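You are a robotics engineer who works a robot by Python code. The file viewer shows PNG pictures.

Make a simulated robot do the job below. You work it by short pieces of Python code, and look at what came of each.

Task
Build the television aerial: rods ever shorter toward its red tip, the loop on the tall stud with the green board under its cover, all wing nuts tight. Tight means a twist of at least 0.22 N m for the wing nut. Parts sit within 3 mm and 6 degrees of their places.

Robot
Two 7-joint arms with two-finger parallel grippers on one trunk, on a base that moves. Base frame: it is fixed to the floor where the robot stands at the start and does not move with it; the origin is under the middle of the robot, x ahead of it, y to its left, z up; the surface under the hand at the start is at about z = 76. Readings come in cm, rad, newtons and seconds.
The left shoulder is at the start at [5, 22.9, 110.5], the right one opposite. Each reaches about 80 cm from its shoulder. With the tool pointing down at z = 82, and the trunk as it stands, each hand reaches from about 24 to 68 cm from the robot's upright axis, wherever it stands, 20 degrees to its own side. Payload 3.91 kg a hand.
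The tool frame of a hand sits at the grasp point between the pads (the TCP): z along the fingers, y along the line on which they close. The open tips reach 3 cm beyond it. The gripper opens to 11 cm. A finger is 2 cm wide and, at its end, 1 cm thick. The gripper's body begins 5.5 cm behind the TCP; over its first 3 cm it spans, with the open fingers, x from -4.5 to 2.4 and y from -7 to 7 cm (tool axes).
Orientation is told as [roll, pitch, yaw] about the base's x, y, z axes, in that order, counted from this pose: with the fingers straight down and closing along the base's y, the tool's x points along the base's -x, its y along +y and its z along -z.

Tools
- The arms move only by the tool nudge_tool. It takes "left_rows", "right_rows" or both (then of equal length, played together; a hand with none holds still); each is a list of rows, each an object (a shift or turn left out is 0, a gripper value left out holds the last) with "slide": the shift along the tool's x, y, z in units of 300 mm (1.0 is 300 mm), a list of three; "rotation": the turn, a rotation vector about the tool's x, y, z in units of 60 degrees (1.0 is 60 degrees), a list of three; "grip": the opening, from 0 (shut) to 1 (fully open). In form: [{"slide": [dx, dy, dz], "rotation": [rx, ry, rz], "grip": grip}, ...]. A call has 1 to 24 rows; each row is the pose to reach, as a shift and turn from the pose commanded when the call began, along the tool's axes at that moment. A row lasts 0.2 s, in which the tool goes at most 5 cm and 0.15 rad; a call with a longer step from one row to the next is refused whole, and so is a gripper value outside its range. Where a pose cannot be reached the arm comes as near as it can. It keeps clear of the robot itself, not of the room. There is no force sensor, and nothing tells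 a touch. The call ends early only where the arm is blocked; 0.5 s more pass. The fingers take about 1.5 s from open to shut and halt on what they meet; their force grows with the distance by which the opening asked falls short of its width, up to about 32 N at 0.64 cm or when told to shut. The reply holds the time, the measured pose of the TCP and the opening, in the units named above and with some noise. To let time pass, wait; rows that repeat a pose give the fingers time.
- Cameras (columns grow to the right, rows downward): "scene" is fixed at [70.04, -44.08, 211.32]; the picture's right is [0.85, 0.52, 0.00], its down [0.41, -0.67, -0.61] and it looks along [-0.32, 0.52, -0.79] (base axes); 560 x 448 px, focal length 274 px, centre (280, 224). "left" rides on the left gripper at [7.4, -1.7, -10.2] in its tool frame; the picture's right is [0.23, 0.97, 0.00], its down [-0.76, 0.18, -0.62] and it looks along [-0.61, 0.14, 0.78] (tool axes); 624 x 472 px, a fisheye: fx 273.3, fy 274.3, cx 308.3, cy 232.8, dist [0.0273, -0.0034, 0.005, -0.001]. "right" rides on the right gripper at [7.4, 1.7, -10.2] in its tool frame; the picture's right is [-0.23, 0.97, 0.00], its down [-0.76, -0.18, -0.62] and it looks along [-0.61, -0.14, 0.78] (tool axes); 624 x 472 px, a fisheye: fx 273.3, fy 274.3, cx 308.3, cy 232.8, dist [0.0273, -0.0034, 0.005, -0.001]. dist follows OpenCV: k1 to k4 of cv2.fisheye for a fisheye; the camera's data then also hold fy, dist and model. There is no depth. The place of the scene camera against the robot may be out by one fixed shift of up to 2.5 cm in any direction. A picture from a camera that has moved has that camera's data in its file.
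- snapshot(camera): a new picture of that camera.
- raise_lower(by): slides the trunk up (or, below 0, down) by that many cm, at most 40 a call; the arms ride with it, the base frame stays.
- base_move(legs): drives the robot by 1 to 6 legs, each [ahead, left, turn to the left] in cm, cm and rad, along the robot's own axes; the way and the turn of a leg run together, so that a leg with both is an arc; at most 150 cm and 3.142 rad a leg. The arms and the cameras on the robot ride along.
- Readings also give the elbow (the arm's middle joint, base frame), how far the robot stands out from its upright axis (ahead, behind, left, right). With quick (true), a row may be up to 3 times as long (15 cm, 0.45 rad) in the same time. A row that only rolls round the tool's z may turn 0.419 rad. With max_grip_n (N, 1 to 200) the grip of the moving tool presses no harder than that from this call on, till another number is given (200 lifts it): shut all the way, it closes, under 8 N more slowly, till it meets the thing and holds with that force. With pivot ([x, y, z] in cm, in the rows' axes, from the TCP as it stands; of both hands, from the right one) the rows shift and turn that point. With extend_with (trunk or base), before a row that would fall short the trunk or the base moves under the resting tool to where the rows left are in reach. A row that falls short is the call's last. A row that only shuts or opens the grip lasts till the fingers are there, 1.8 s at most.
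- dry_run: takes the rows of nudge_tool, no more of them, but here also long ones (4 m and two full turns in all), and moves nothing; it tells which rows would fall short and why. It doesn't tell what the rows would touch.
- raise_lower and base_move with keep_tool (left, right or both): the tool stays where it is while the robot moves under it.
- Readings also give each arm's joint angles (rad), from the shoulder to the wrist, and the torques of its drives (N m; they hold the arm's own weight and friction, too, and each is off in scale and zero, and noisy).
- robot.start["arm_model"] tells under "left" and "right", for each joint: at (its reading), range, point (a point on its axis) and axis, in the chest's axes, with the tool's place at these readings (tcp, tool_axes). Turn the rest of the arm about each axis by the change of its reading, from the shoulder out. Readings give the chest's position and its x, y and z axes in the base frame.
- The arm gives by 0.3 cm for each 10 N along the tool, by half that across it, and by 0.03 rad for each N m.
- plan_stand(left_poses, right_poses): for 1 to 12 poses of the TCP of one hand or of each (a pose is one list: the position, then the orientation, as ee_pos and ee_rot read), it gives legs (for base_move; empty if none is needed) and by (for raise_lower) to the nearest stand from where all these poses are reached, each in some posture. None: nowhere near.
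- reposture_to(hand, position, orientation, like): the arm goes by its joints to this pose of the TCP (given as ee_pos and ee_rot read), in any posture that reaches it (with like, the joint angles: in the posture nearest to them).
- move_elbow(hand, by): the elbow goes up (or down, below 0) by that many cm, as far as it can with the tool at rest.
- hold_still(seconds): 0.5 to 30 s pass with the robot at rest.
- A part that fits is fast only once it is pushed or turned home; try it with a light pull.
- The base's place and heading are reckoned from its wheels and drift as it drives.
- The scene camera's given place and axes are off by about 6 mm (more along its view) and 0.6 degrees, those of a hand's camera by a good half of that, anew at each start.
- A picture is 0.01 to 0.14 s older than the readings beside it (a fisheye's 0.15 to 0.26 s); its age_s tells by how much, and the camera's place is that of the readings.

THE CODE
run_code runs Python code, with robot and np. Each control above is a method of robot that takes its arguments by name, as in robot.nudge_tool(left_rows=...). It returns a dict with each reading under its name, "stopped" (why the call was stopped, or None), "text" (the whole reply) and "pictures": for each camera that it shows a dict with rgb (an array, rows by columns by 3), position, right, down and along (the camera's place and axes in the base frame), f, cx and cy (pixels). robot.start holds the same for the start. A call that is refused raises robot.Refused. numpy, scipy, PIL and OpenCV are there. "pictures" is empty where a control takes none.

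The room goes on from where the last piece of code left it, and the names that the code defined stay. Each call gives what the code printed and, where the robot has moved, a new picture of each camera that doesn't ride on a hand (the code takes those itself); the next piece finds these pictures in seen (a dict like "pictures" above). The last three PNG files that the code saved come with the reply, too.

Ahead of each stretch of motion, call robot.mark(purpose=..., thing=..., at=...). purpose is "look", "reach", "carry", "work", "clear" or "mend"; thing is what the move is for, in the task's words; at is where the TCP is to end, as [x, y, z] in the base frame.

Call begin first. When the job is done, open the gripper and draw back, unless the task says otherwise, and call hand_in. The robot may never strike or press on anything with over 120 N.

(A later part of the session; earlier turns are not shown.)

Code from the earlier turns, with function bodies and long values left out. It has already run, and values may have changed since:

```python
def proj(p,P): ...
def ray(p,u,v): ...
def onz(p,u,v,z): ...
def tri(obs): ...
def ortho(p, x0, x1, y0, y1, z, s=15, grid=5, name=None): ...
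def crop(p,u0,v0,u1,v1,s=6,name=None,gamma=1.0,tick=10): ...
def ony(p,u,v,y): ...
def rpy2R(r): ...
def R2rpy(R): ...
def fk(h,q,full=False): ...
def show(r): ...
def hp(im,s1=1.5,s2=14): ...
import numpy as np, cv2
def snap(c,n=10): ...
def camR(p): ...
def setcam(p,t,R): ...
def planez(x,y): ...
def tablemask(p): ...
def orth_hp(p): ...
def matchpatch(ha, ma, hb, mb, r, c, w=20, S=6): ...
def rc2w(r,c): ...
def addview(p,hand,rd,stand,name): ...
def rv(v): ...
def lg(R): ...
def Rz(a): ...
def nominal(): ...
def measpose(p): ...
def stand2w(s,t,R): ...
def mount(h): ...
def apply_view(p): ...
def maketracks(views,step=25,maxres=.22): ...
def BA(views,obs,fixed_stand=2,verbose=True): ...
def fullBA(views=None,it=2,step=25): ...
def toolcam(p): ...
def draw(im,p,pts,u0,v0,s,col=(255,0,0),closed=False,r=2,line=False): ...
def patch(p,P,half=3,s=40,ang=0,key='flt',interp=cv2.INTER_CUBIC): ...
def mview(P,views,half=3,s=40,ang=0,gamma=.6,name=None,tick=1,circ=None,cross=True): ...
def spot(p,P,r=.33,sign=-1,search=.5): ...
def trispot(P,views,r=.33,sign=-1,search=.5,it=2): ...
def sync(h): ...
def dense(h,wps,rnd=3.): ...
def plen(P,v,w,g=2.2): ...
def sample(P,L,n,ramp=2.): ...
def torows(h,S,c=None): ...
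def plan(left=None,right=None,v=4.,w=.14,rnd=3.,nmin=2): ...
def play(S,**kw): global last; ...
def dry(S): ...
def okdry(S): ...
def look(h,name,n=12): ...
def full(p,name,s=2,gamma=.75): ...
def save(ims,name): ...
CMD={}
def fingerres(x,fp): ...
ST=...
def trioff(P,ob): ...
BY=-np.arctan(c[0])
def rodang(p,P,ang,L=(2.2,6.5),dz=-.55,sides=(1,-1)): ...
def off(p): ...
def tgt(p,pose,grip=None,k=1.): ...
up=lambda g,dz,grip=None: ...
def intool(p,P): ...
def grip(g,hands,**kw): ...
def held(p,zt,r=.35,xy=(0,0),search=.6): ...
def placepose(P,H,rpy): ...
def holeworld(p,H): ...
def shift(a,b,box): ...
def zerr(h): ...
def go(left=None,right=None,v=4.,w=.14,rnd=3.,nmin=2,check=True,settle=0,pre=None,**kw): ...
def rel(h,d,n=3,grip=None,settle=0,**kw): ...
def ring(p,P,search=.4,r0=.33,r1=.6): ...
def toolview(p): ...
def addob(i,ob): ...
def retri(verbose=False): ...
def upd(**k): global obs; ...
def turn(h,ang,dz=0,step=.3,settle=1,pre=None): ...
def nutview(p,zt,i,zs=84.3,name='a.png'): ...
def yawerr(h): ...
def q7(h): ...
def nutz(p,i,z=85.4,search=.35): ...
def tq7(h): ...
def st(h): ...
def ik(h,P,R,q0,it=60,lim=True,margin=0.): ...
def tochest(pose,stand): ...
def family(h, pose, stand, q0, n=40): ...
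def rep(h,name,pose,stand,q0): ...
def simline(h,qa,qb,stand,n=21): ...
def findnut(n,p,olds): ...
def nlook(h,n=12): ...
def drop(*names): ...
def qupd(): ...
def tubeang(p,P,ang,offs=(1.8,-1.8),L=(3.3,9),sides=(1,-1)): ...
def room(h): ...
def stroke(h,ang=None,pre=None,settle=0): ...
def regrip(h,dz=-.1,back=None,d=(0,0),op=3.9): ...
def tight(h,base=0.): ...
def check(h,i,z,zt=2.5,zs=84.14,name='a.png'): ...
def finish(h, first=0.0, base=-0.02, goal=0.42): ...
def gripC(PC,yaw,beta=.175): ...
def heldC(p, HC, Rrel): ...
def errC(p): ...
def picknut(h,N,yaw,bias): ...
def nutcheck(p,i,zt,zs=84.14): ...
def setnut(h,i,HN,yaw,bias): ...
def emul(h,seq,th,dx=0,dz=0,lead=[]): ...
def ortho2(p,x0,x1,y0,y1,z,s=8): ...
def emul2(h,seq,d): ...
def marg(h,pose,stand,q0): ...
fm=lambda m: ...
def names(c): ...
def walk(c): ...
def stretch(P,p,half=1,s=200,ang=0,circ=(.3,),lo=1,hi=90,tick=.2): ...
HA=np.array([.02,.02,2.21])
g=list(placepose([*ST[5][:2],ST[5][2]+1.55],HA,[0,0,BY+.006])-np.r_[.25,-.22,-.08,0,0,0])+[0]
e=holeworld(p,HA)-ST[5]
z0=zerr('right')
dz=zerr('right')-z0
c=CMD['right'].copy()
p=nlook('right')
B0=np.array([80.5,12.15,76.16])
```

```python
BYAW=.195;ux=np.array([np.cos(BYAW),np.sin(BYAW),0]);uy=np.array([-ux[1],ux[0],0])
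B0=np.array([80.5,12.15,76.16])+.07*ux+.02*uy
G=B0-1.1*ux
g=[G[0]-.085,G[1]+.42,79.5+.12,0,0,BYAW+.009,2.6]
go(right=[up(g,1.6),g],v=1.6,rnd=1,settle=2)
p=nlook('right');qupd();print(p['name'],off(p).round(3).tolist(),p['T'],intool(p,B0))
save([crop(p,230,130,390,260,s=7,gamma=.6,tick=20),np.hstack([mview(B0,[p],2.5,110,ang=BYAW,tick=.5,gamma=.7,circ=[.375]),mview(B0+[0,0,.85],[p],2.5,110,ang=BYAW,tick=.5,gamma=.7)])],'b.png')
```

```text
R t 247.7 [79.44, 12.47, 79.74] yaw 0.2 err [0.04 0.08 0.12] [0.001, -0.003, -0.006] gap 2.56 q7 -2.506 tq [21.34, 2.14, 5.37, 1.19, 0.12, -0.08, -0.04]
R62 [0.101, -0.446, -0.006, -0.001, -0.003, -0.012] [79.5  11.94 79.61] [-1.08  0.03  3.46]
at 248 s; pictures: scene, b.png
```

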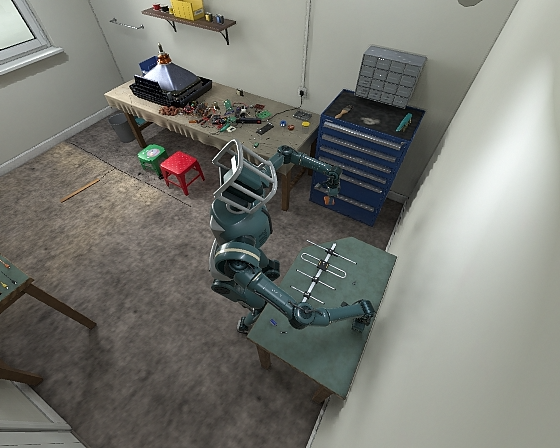

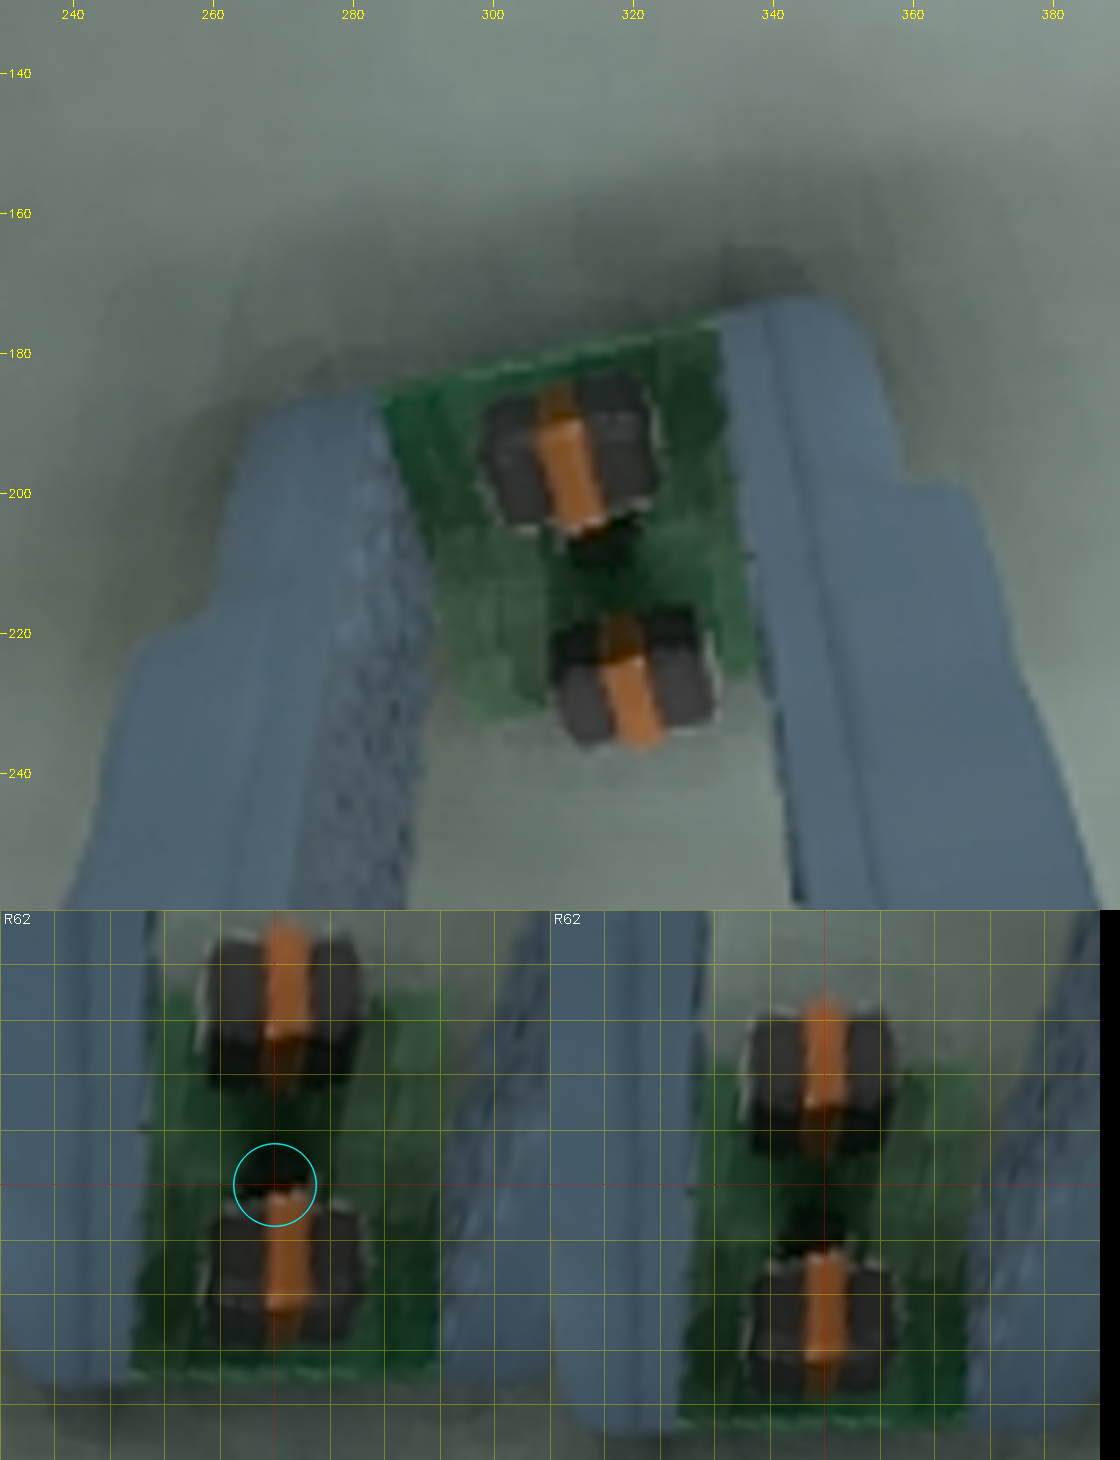

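```python
c=CMD['right'].copy();c[2]-=.2;c[6]=2.1;S=[c.copy(),c.copy()];c[6]=0
play({'right':np.array(S+[c,c])},max_grip_n=14)
p=nlook('right');qupd();print(p['name'],off(p).round(3).tolist(),p['T'],intool(p,B0))
save([crop(p,230,130,390,260,s=7,gamma=.6,tick=20),np.hstack([mview(B0,[p],2.5,110,ang=BYAW,tick=.5,gamma=.7,circ=[.375]),mview(B0+[0,0,.85],[p],2.5,110,ang=BYAW,tick=.5,gamma=.7)])],'b.png')
```

```text
R t 249.0 [79.36, 12.47, 79.46] yaw 0.2 err [-0.04  0.08  0.04] [0.0, -0.005, 0.003] gap 1.33 q7 -2.515 tq [21.65, 2.08, 5.52, 0.92, 0.17, -0.02, -0.16]
R63 [0.06, -0.38, 0.065, -0.001, -0.004, -0.003] [79.46 12.01 79.48] [-1.1  -0.05  3.33]
at 249 s; pictures: scene, b.png
```

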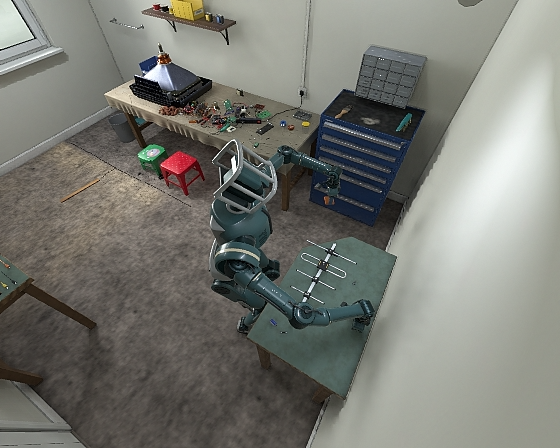

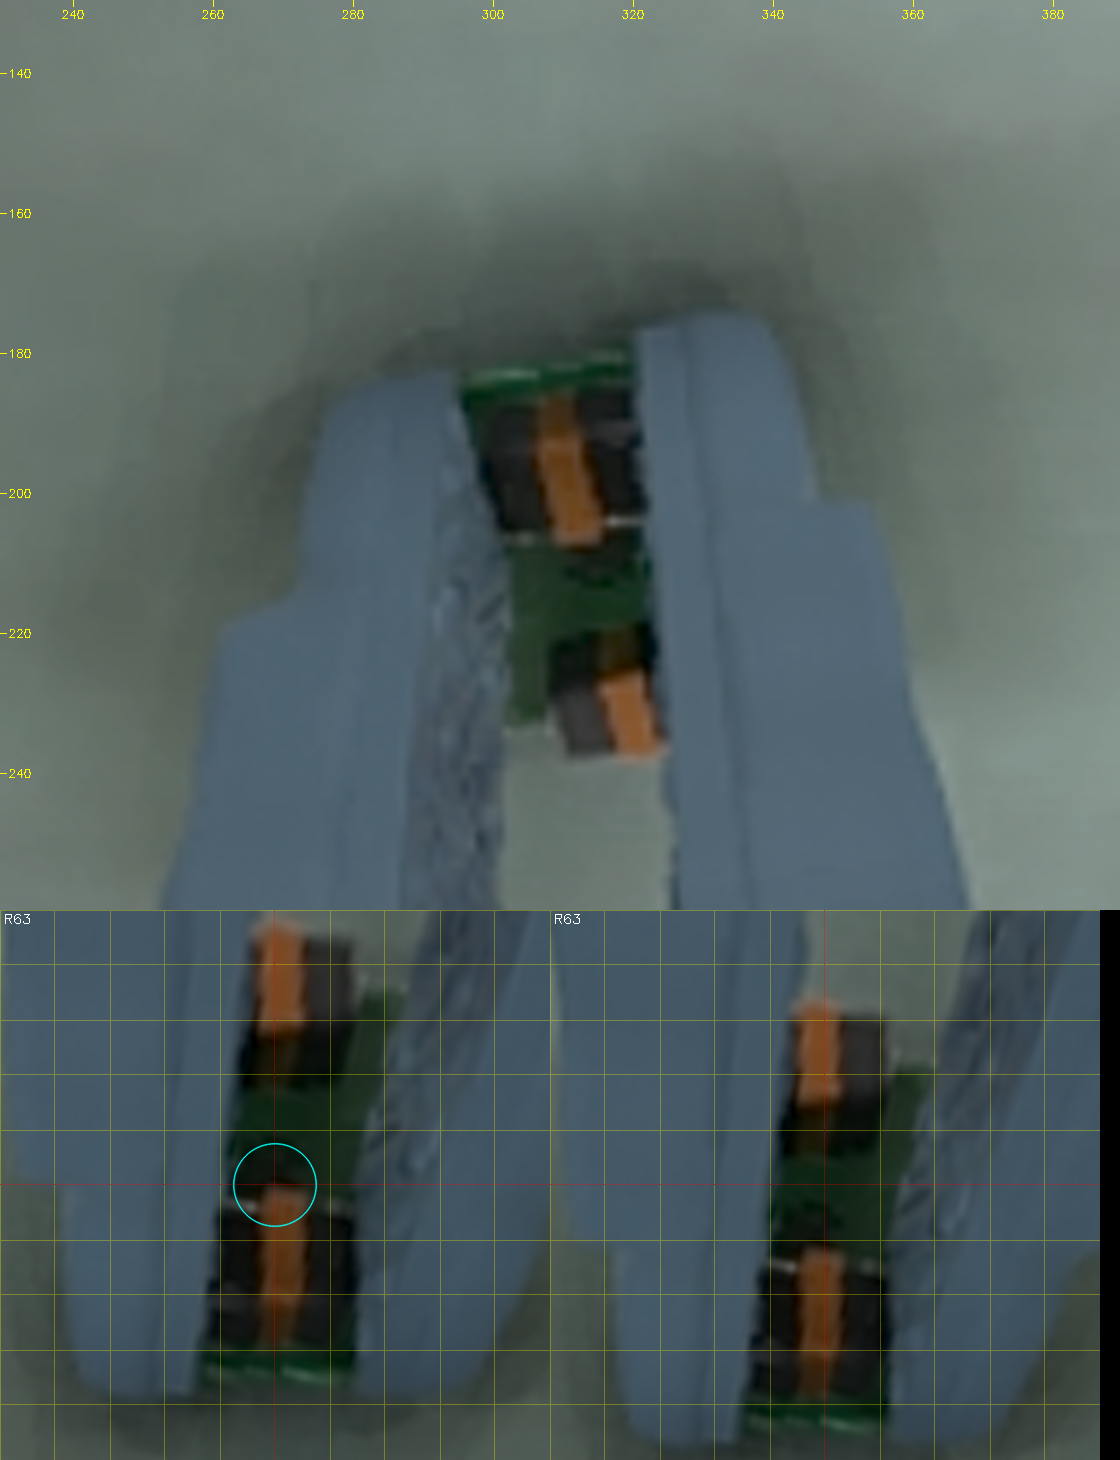

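```python
pB=p;HB=np.array([-1.1,0.,3.33]);c=CMD['right'].copy()
g=list(placepose([*ST[4][:2],ST[4][2]+.16+.45],HB,[0,0,BY+.006])-np.r_[.24,-.22,-.03,0,0,0])+[0]
robot.mark(purpose='carry',thing='green board',at=[g[0],g[1],87.6])
go(right=[[c[0]-.2,c[1],83,0,0,c[5],0],[68,20,92,0,0,.12,0],[g[0]+.8,g[1]-.5,92.3,0,0,g[5],0],g],v=3.6,rnd=2.5,settle=2)
p=nlook('right');qupd();e=holeworld(p,HB)-ST[4];print(p['name'],e,off(p).round(3).tolist(),R2rpy(p['TR']).round(3).tolist())
save([crop(p,200,90,440,260,s=5,gamma=.6,tick=20),np.hstack([mview([1.1,0,-3.33+.85],[toolview(q_)],2.5,110,tick=.5,gamma=.55) for q_ in (pB,p)])],'a.png')
```

```text
R t 252.3 [51.61, 30.14, 90.39] yaw 0.04 err [-0.15  0.03 -0.15] [0.004, 0.0, 0.005] gap 1.33 q7 -1.309 tq [18.45, 0.62, 7.23, 1.6, 0.2, 0.01, -0.16]
R64 [-0.27  0.09  0.56] [-0.033, -0.142, -0.078, 0.005, -0.0, -0.001] [0.005, -0.0, 0.034]
at 252 s; pictures: scene, a.png
```

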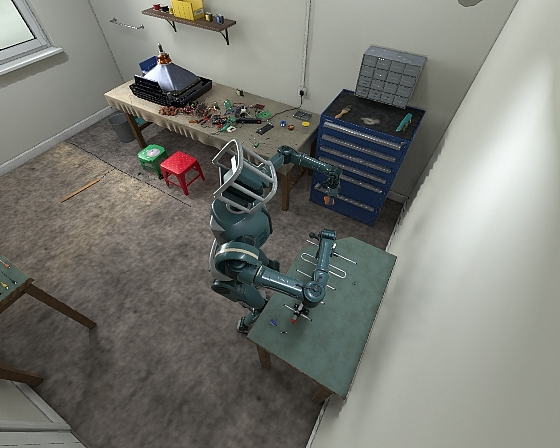

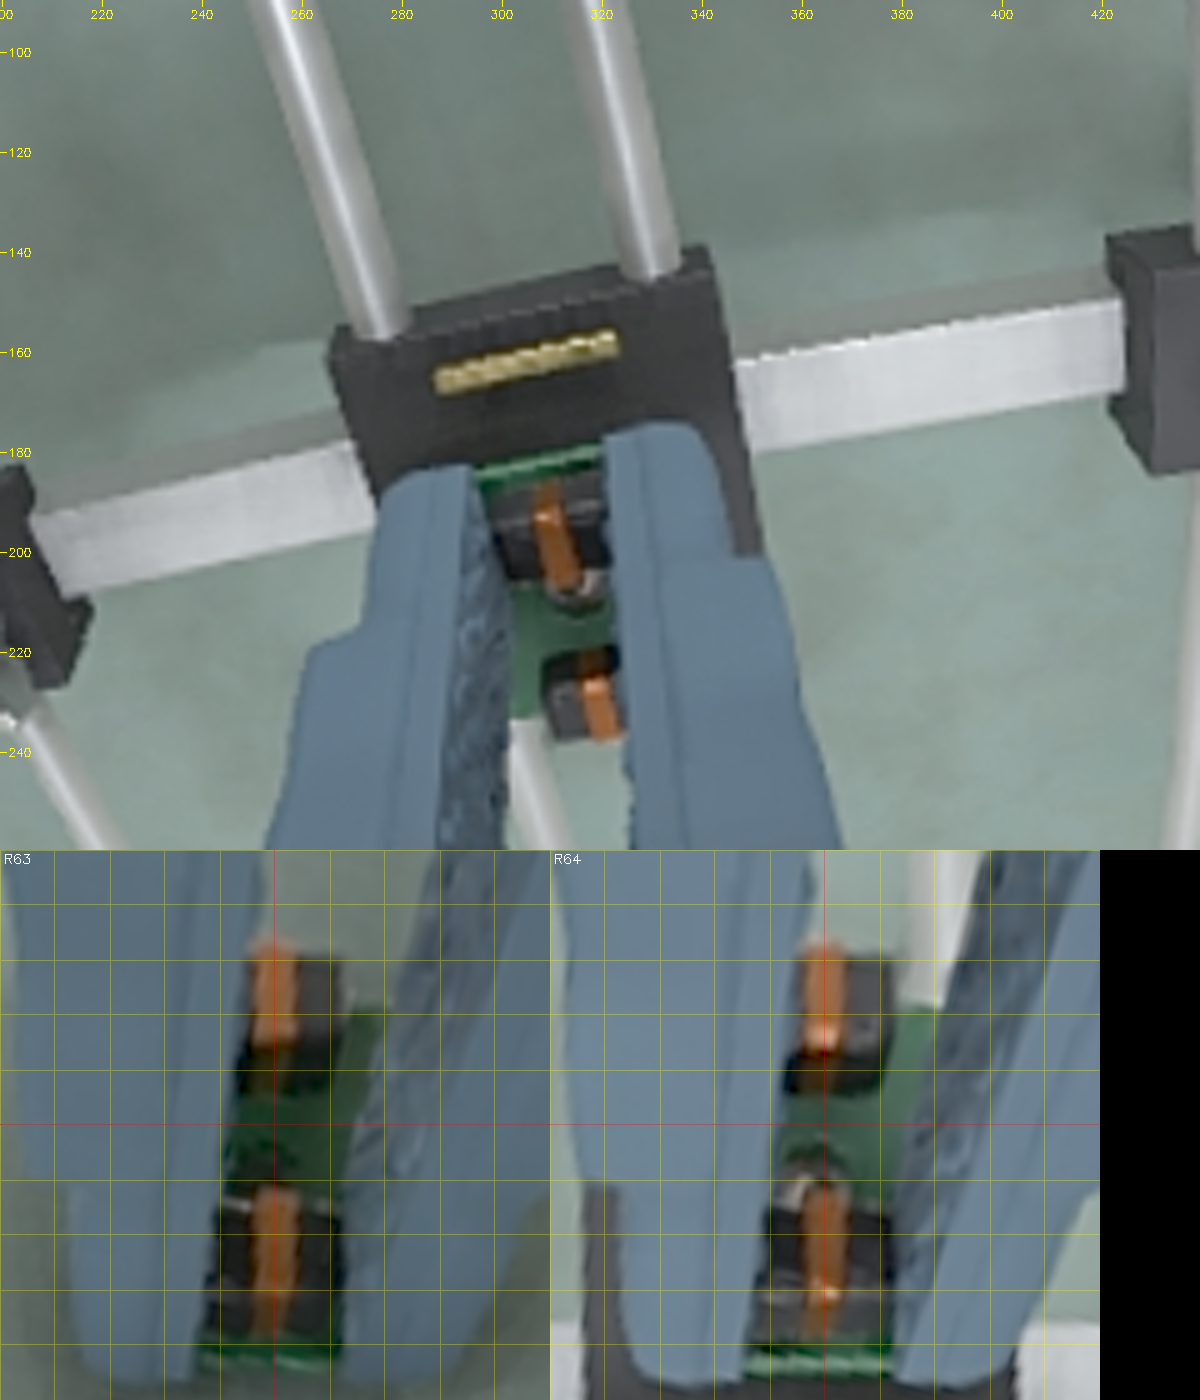

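```python
rel('right',[.2,-.07,-.15],2,settle=2)
p=nlook('right');qupd();e=holeworld(p,HB)-ST[4];print(p['name'],e,off(p).round(3).tolist(),R2rpy(p['TR']).round(3).tolist())
save([crop(p,250,130,380,250,s=8,gamma=.6,tick=20)],'a.png')
```

```text
R t 253.1 [51.89, 29.97, 90.33] yaw 0.04 err [-0.07 -0.07 -0.06] [0.004, 0.0, -0.003] gap 1.33 q7 -1.309 tq [18.44, -0.2, 7.26, 1.53, 0.11, -0.03, -0.05]
R65 [ 0.04 -0.03  0.47] [0.083, -0.184, -0.022, 0.004, -0.0, -0.009] [0.004, -0.0, 0.026]
at 253 s; pictures: scene, a.png
```

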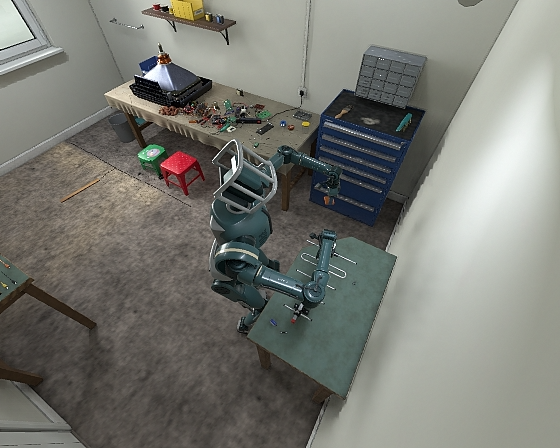

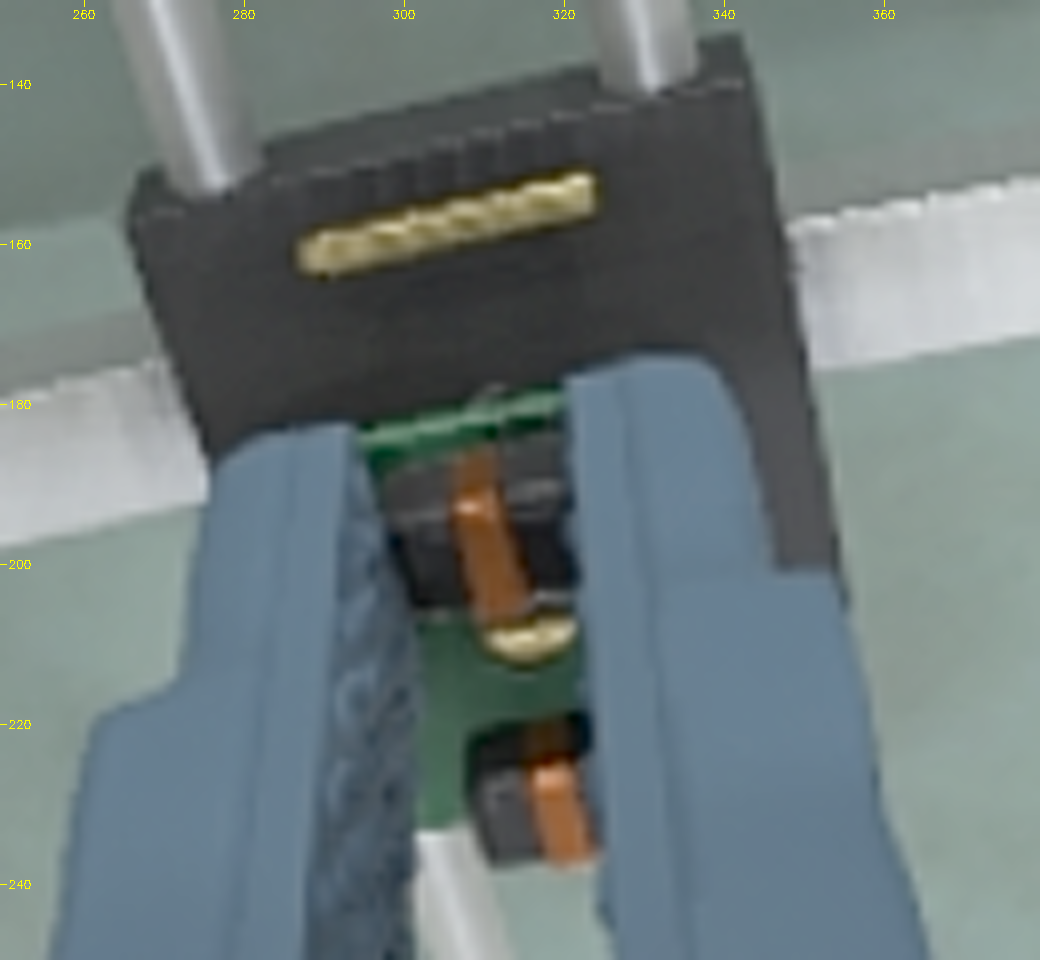

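```python
rel('right',[-.02,.01,-.85],3,settle=2)
p=nlook('right');qupd();e=holeworld(p,HB)-ST[4];print(p['name'],e,off(p).round(3).tolist(),R2rpy(p['TR']).round(3).tolist())
save([crop(p,250,130,380,250,s=8,gamma=.6,tick=20)],'a.png')
```

```text
R t 254.2 [51.93, 30.14, 89.57] yaw 0.04 err [-0.01  0.09  0.03] [0.003, 0.002, -0.003] gap 1.33 q7 -1.314 tq [19.32, 1.06, 7.43, 1.03, -0.26, 0.04, -0.09]
R66 [ 0.04 -0.05 -0.41] [0.112, -0.209, -0.051, 0.003, 0.002, -0.009] [0.003, 0.002, 0.026]
at 254 s; pictures: scene, a.png
```

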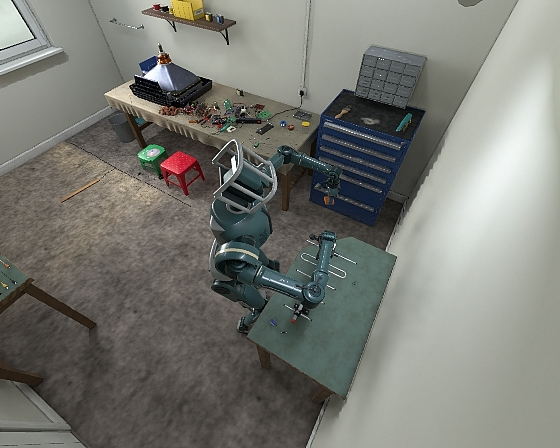

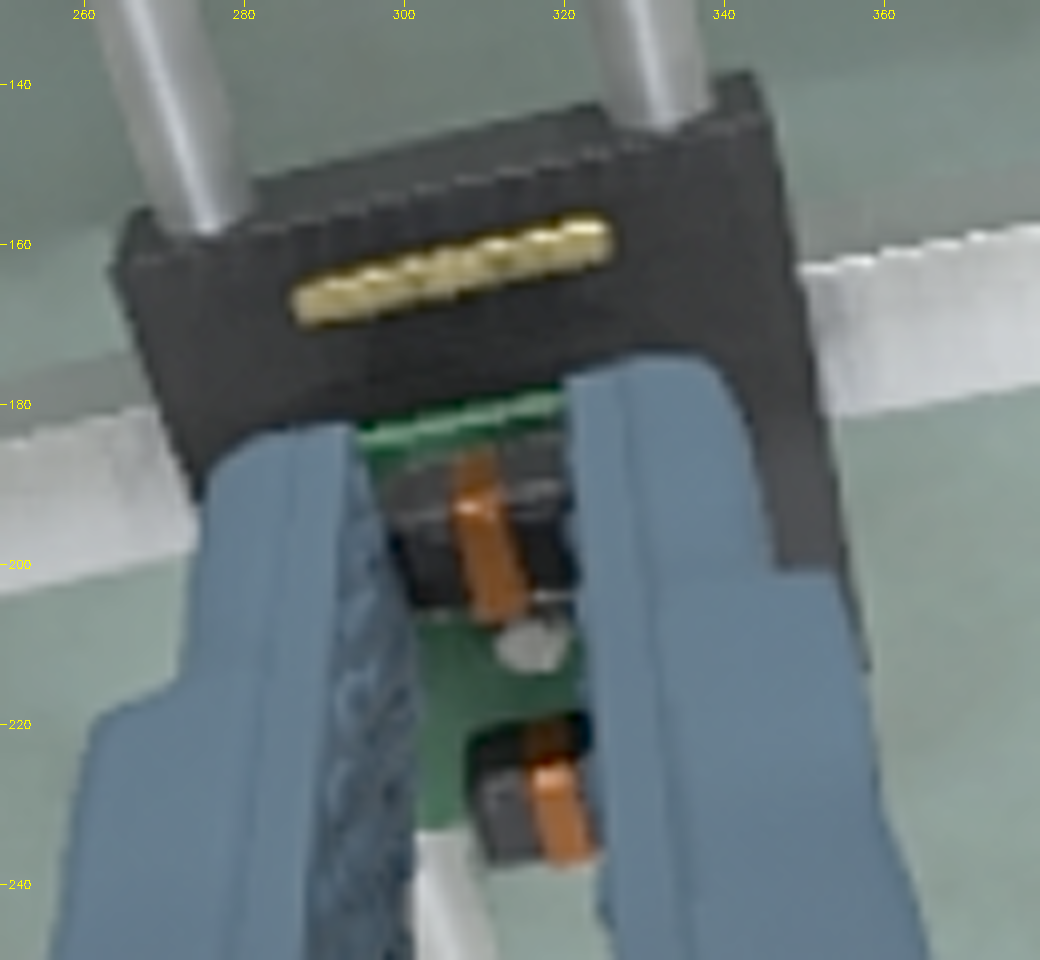

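```python
rel('right',[-.02,.02,-1.85],4,settle=2)
p=nlook('right');qupd();e=holeworld(p,HB)-[*ST[4][:2],84.3];print(p['name'],e,off(p).round(3).tolist(),R2rpy(p['TR']).round(3).tolist())
save([crop(p,250,130,380,250,s=8,gamma=.6,tick=20)],'a.png')
```

```text
R t 255.5 [51.84, 30.1, 87.8] yaw 0.04 err [-0.08  0.03  0.11] [0.004, 0.0, -0.003] gap 1.33 q7 -1.318 tq [18.83, 0.05, 7.13, 1.83, 0.07, -0.03, -0.11]
R67 [0.04 0.06 0.18] [0.122, -0.127, 0.117, 0.004, -0.0, -0.01] [0.004, -0.0, 0.025]
at 256 s; pictures: scene, a.png
```

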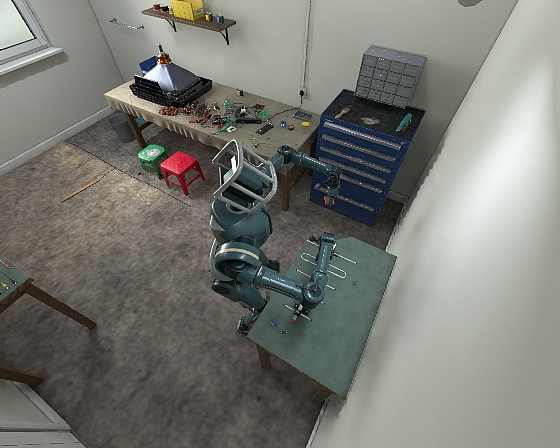

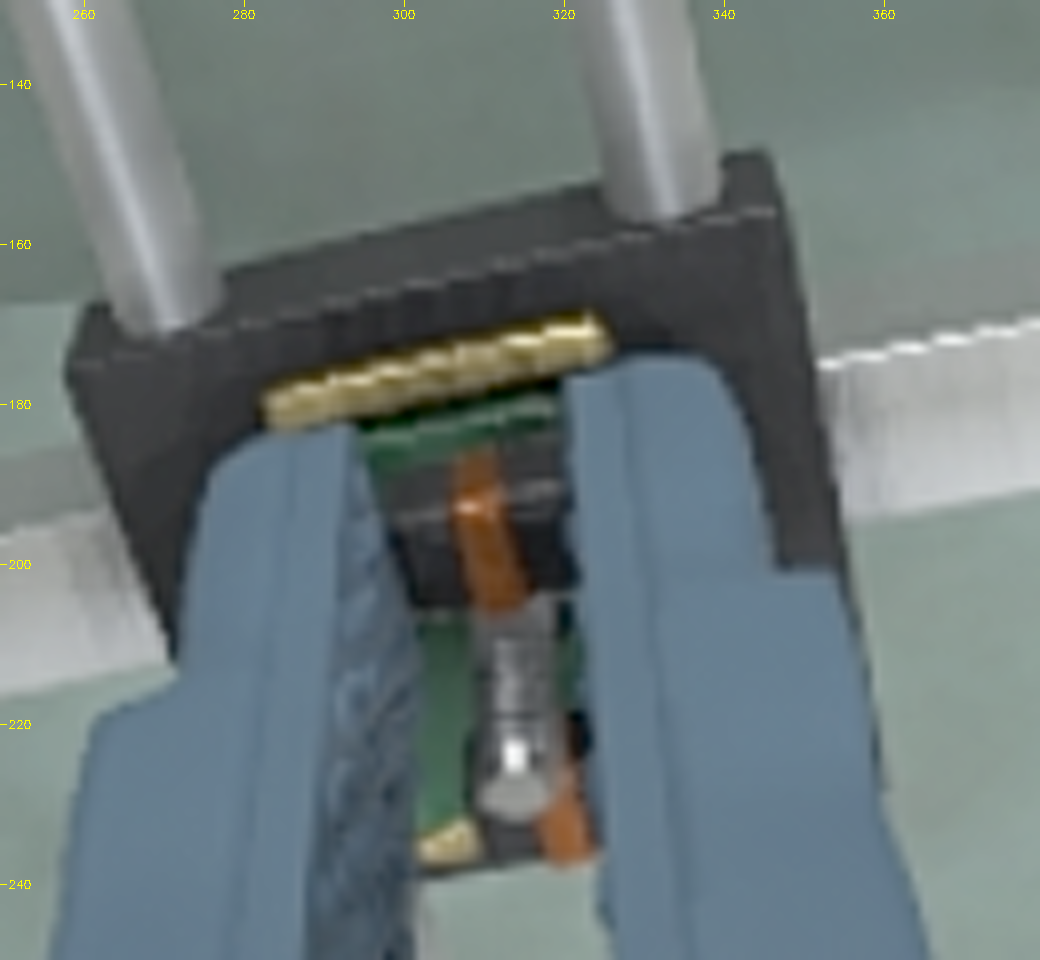

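```python
c=CMD['right'].copy();c[2]-=.14;S=[c.copy(),c.copy()]
play({'right':np.array(S)})
robot.mark(purpose='clear',thing='green board',at=[c[0],c[1],91.5])
c[6]=3.4;S=[c.copy()]
for dz in (.5,1.6,2.8,3.4,3.4,3.4):
    s=c.copy();s[2]+=dz;S.append(s)
play({'right':np.array(S)},max_grip_n=200)
p=nlook('right');qupd();print(p['name'],off(p).round(3).tolist())
pS=p
save([crop(p,240,110,390,250,s=7,gamma=.6,tick=20),np.hstack([mview([*ST[4][:2],84.3],[p],3,88,ang=BY,tick=.5,gamma=.6,circ=[.375]),mview([*ST[4][:2],85.15],[p],3,88,ang=BY,tick=.5,gamma=.6)])],'a.png')
```

```text
R t 256.0 [51.85, 30.2, 87.61] yaw 0.04 err [-0.07  0.13  0.06] [0.003, -0.002, -0.003] gap 1.33 q7 -1.318 tq [18.13, -0.18, 6.16, 1.66, 0.09, -0.05, -0.03]
R t 258.0 [51.89, 30.05, 90.98] yaw 0.04 err [-0.03 -0.02  0.03] [0.003, -0.002, -0.003] gap 3.4 q7 -1.307 tq [18.0, 0.66, 7.24, 1.67, 0.08, -0.03, -0.05]
R68 [0.148, -0.222, -0.012, 0.004, -0.002, -0.01]
at 258 s; pictures: scene, a.png
```

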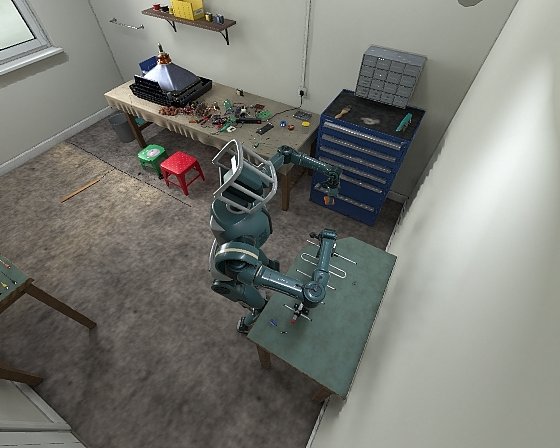

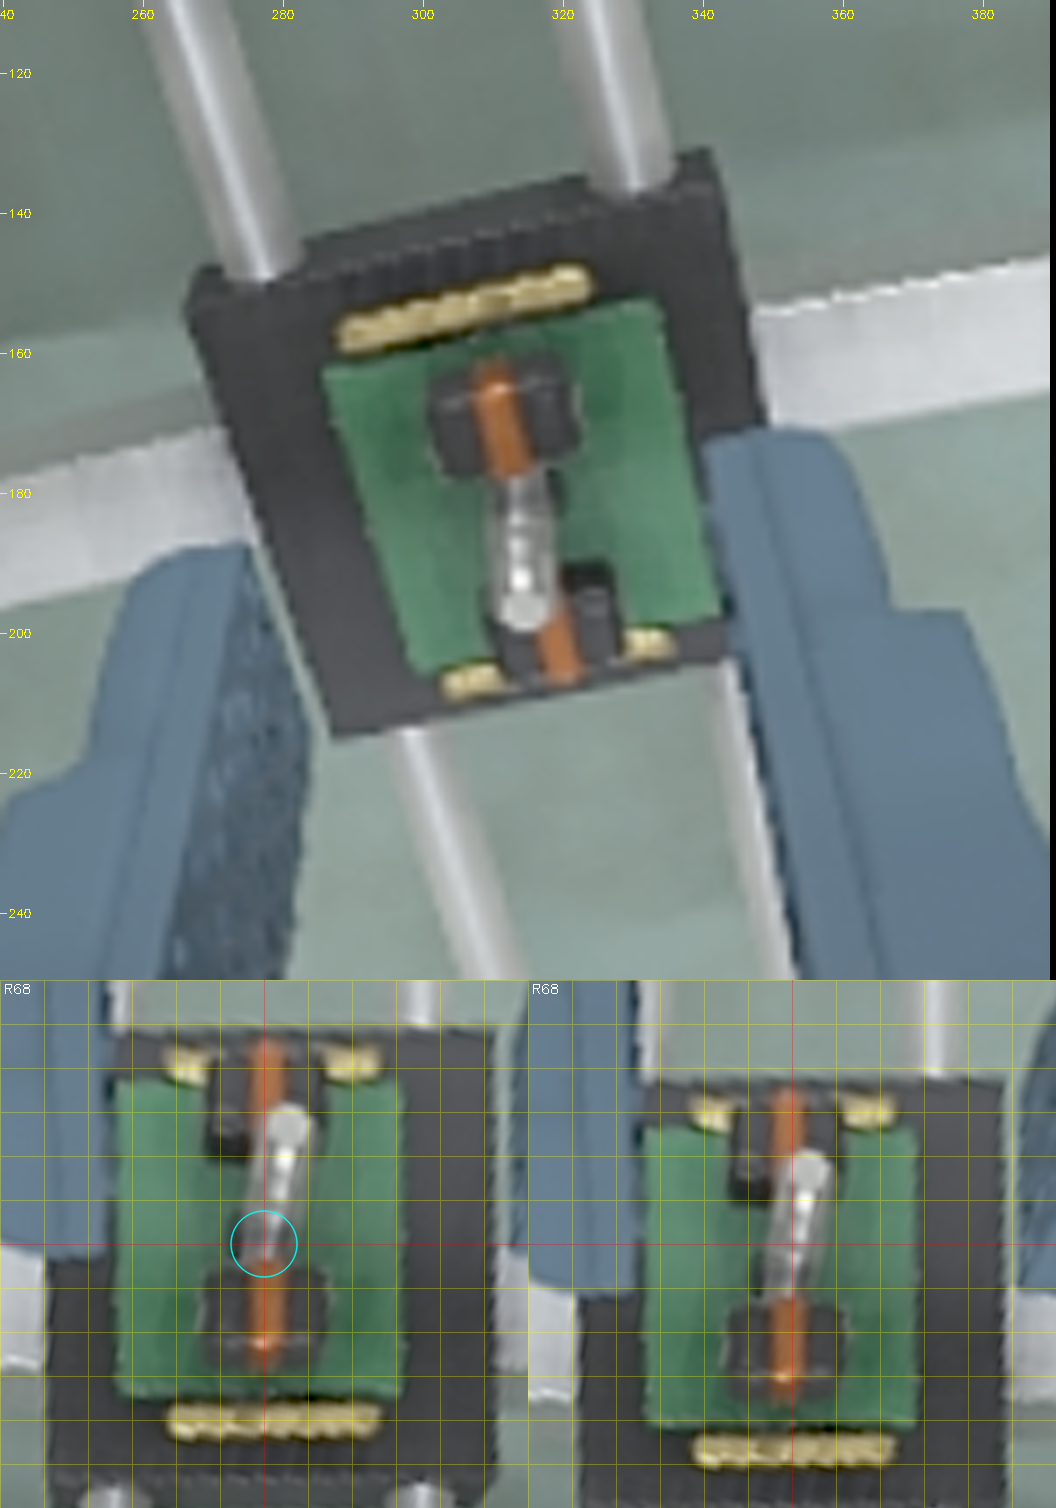

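```python
robot.mark(purpose='carry',thing='cover',at=[53.0,30.1,87.7])
c=CMD['right'].copy()
go(right=[[c[0]+3,c[1]-3,92,0,0,-.1,3.4],[68,15,91,0,0,-1.2,3.4]],left=[[48,52,92.6,0,0,.3,0],[54.3,36.3,92.0,0,0,BY+.007,0]],v=3.8,rnd=4,settle=2)
p=nlook('left');qupd();print(p['name'],off(p).round(3).tolist(),p['T'],p['position'])
HV=np.array([.09,0,1.93])
save([crop(p,130,60,420,260,s=4,gamma=.7,tick=20),np.hstack([mview([*ST[4][:2],84.3],[pS,p],3,96,ang=BY,tick=.5,gamma=.6,circ=[.375])])],'a.png')
mview([-.09,0,-1.93],[toolview(p)],3.2,130,tick=.5,gamma=.55,circ=[.35],name='b.png');
```

```text
L t 261.0 [54.15, 36.31, 92.13] yaw 0.04 err [-0.15  0.01  0.13] [0.0, -0.006, 0.004] gap 5.05 q7 -2.388 tq [13.91, 0.38, 6.57, 1.38, 0.15, -0.02, 0.03]
R t 261.0 [67.94, 15.08, 90.98] yaw -1.2 err [-0.06  0.08 -0.02] [-0.002, 0.0, -0.001] gap 3.4 q7 -0.614 tq [19.22, 1.2, 7.6, 1.19, 0.22, 0.03, -0.16]
L20 [0.104, -0.206, -0.011, 0.001, -0.005, -0.001] [54.4  36.09 91.99] [ 46.99  33.88 102.09]
at 261 s; pictures: scene, a.png, b.png
```

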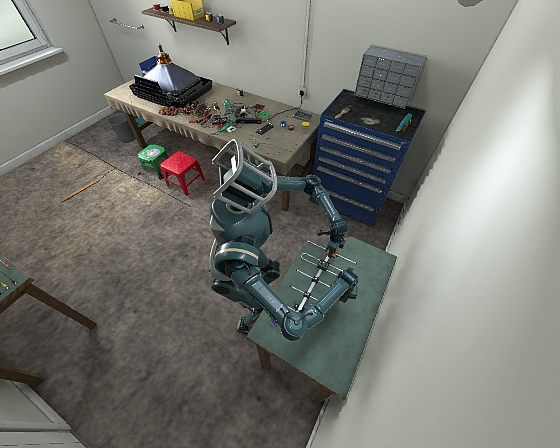

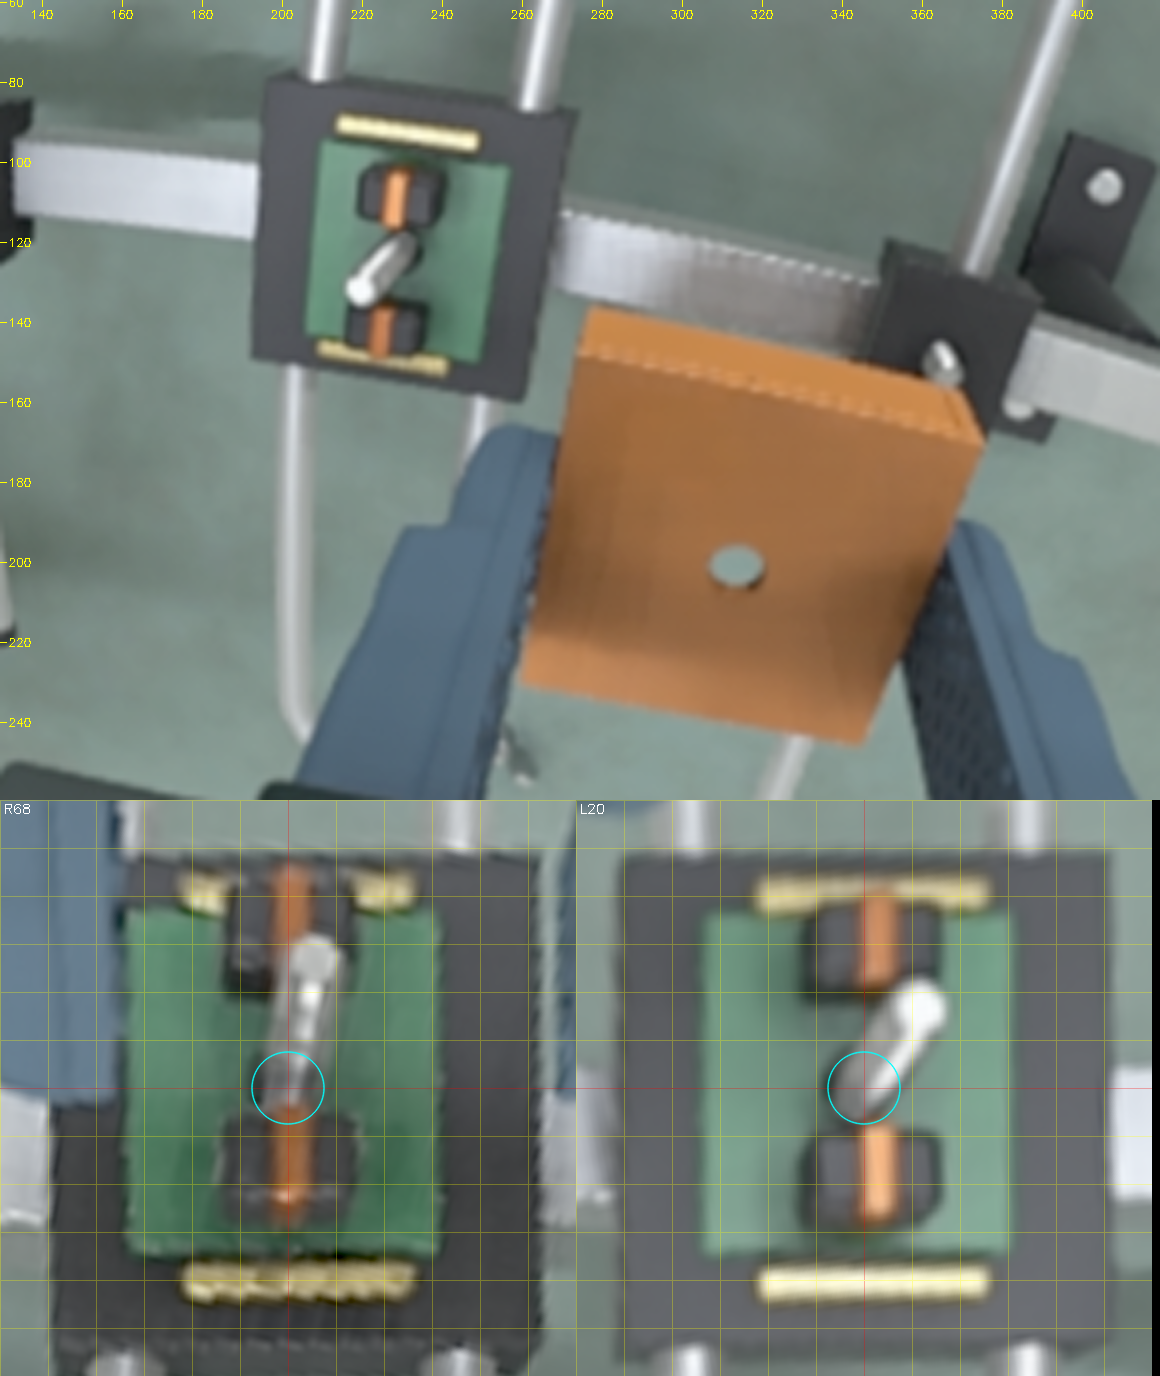

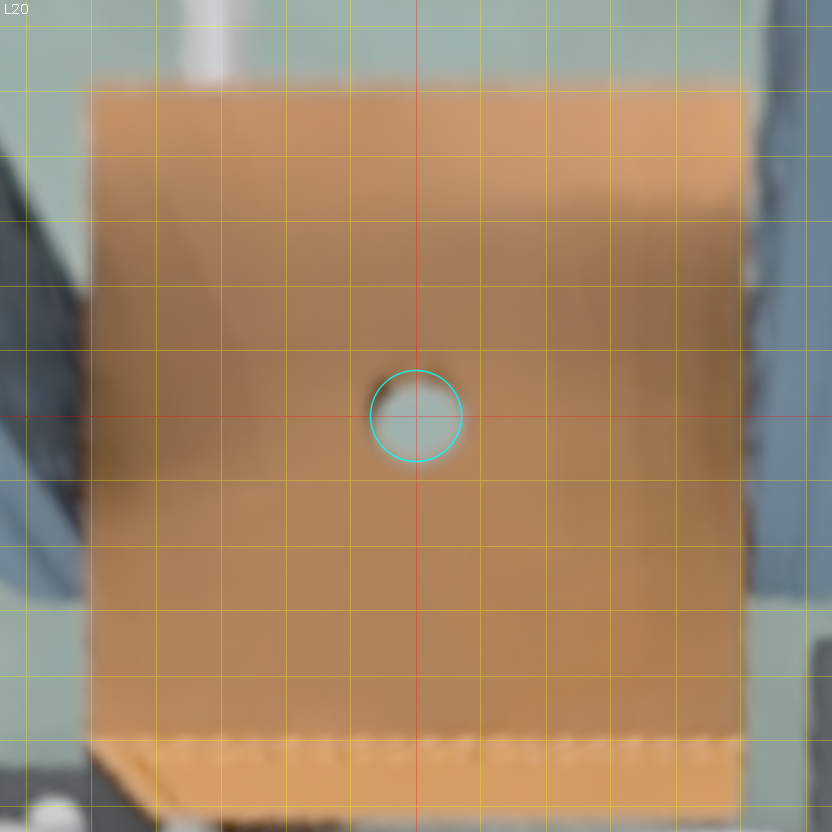

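```python
g=list(placepose([*ST[4][:2],ST[4][2]+.6],HV,[0,0,BY+.004])-np.r_[.18,-.21,-.05,0,0,0])+[0]
go(left=[up(g,2.3),g],v=2,rnd=1.2,settle=2)
p=nlook('left');qupd();e=holeworld(p,HV)-ST[4];print(p['name'],e,off(p).round(3).tolist(),R2rpy(p['TR']).round(3).tolist())
save([crop(p,220,100,420,270,s=6,gamma=.7,tick=20)],'a.png')
```

```text
L t 262.6 [52.96, 30.23, 89.21] yaw 0.03 err [-0.05  0.08  0.06] [0.0, -0.001, 0.001] gap 5.05 q7 -2.248 tq [13.61, -0.06, 6.26, 1.51, 0.1, 0.01, 0.02]
L21 [-0.1   0.07  0.68] [0.082, -0.136, 0.03, -0.001, 0.0, -0.004] [-0.001, 0.0, 0.029]
at 263 s; pictures: scene, a.png
```

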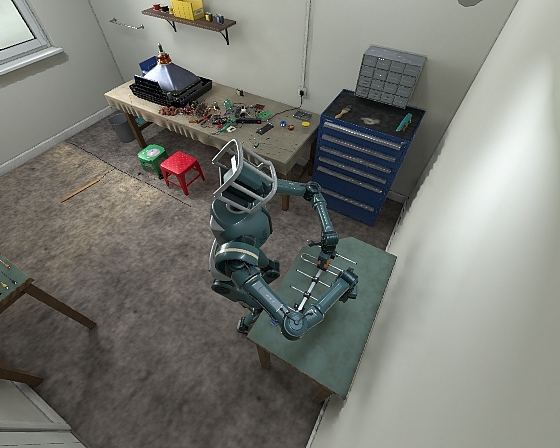

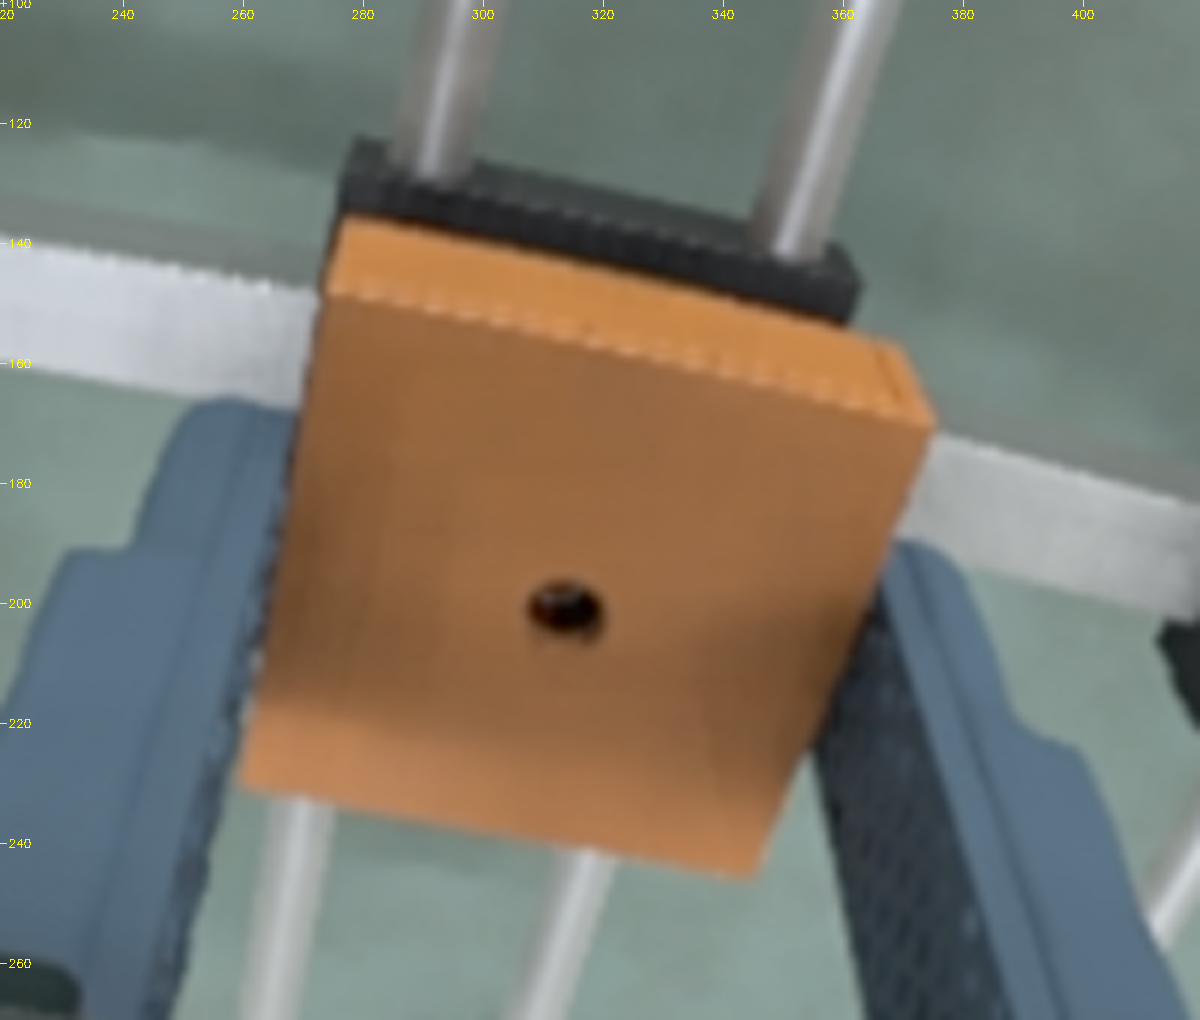

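```python
z0=zerr('left')
rel('left',[.08,-.05,-.45],2,settle=2)
p=nlook('left');qupd();e=holeworld(p,HV)-ST[4];print(p['name'],e,off(p).round(3).tolist(),R2rpy(p['TR']).round(3).tolist())
save([np.hstack([mview([-.09,0,-1.93],[toolview(p)],1,200,tick=.2,gamma=.5,circ=[.35]),mview(ST[4],[p],1,200,tick=.2,gamma=.5,circ=[.21])])],'a.png')
```

```text
L t 263.5 [52.97, 30.0, 88.84] yaw 0.03 err [-0.12 -0.1   0.14] [0.0, -0.001, 0.001] gap 5.05 q7 -2.246 tq [13.28, -0.05, 6.36, 1.69, 0.05, -0.05, 0.08]
L22 [-0.   -0.02  0.28] [0.096, -0.18, 0.075, -0.001, -0.0, -0.004] [-0.001, -0.0, 0.029]
at 264 s; pictures: scene, a.png
```

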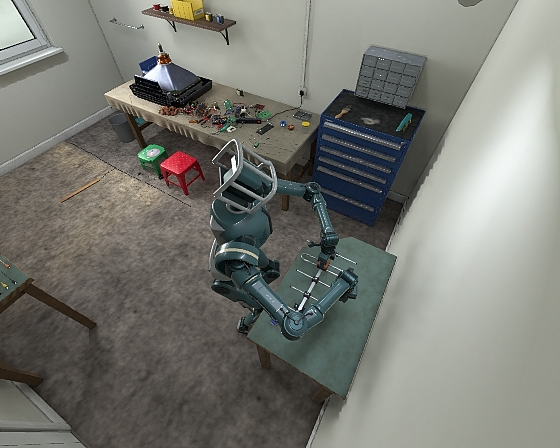

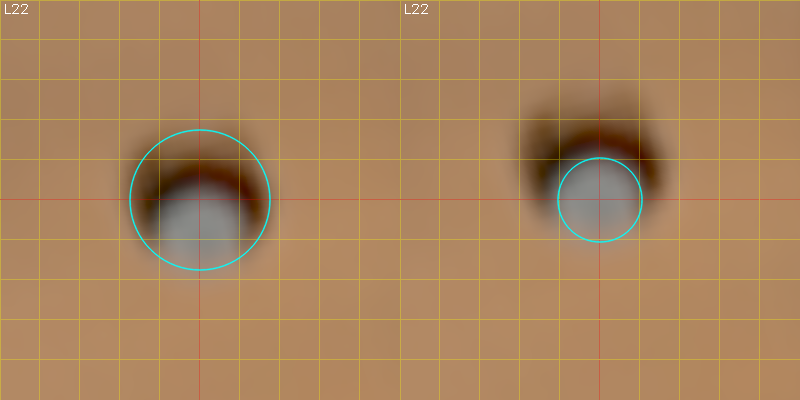

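```python
rel('left',[0,0,-1.13],4,settle=2)
p=nlook('left');qupd();e=holeworld(p,HV)-[*ST[4][:2],85.8];print(p['name'],e,off(p).round(3).tolist(),R2rpy(p['TR']).round(3).tolist())
save([crop(p,220,100,420,270,s=6,gamma=.6,tick=20)],'a.png')
```

```text
L t 264.8 [53.01, 30.1, 87.95] yaw 0.03 err [-0.08  0.    0.38] [-0.0, 0.001, 0.001] gap 5.05 q7 -2.255 tq [11.53, -0.51, 4.58, 0.39, -0.3, -0.34, 0.01]
L23 [-0.08 -0.05  0.11] [0.026, -0.208, 0.275, -0.001, 0.002, -0.005] [-0.001, 0.002, 0.028]
at 265 s; pictures: scene, a.png
```

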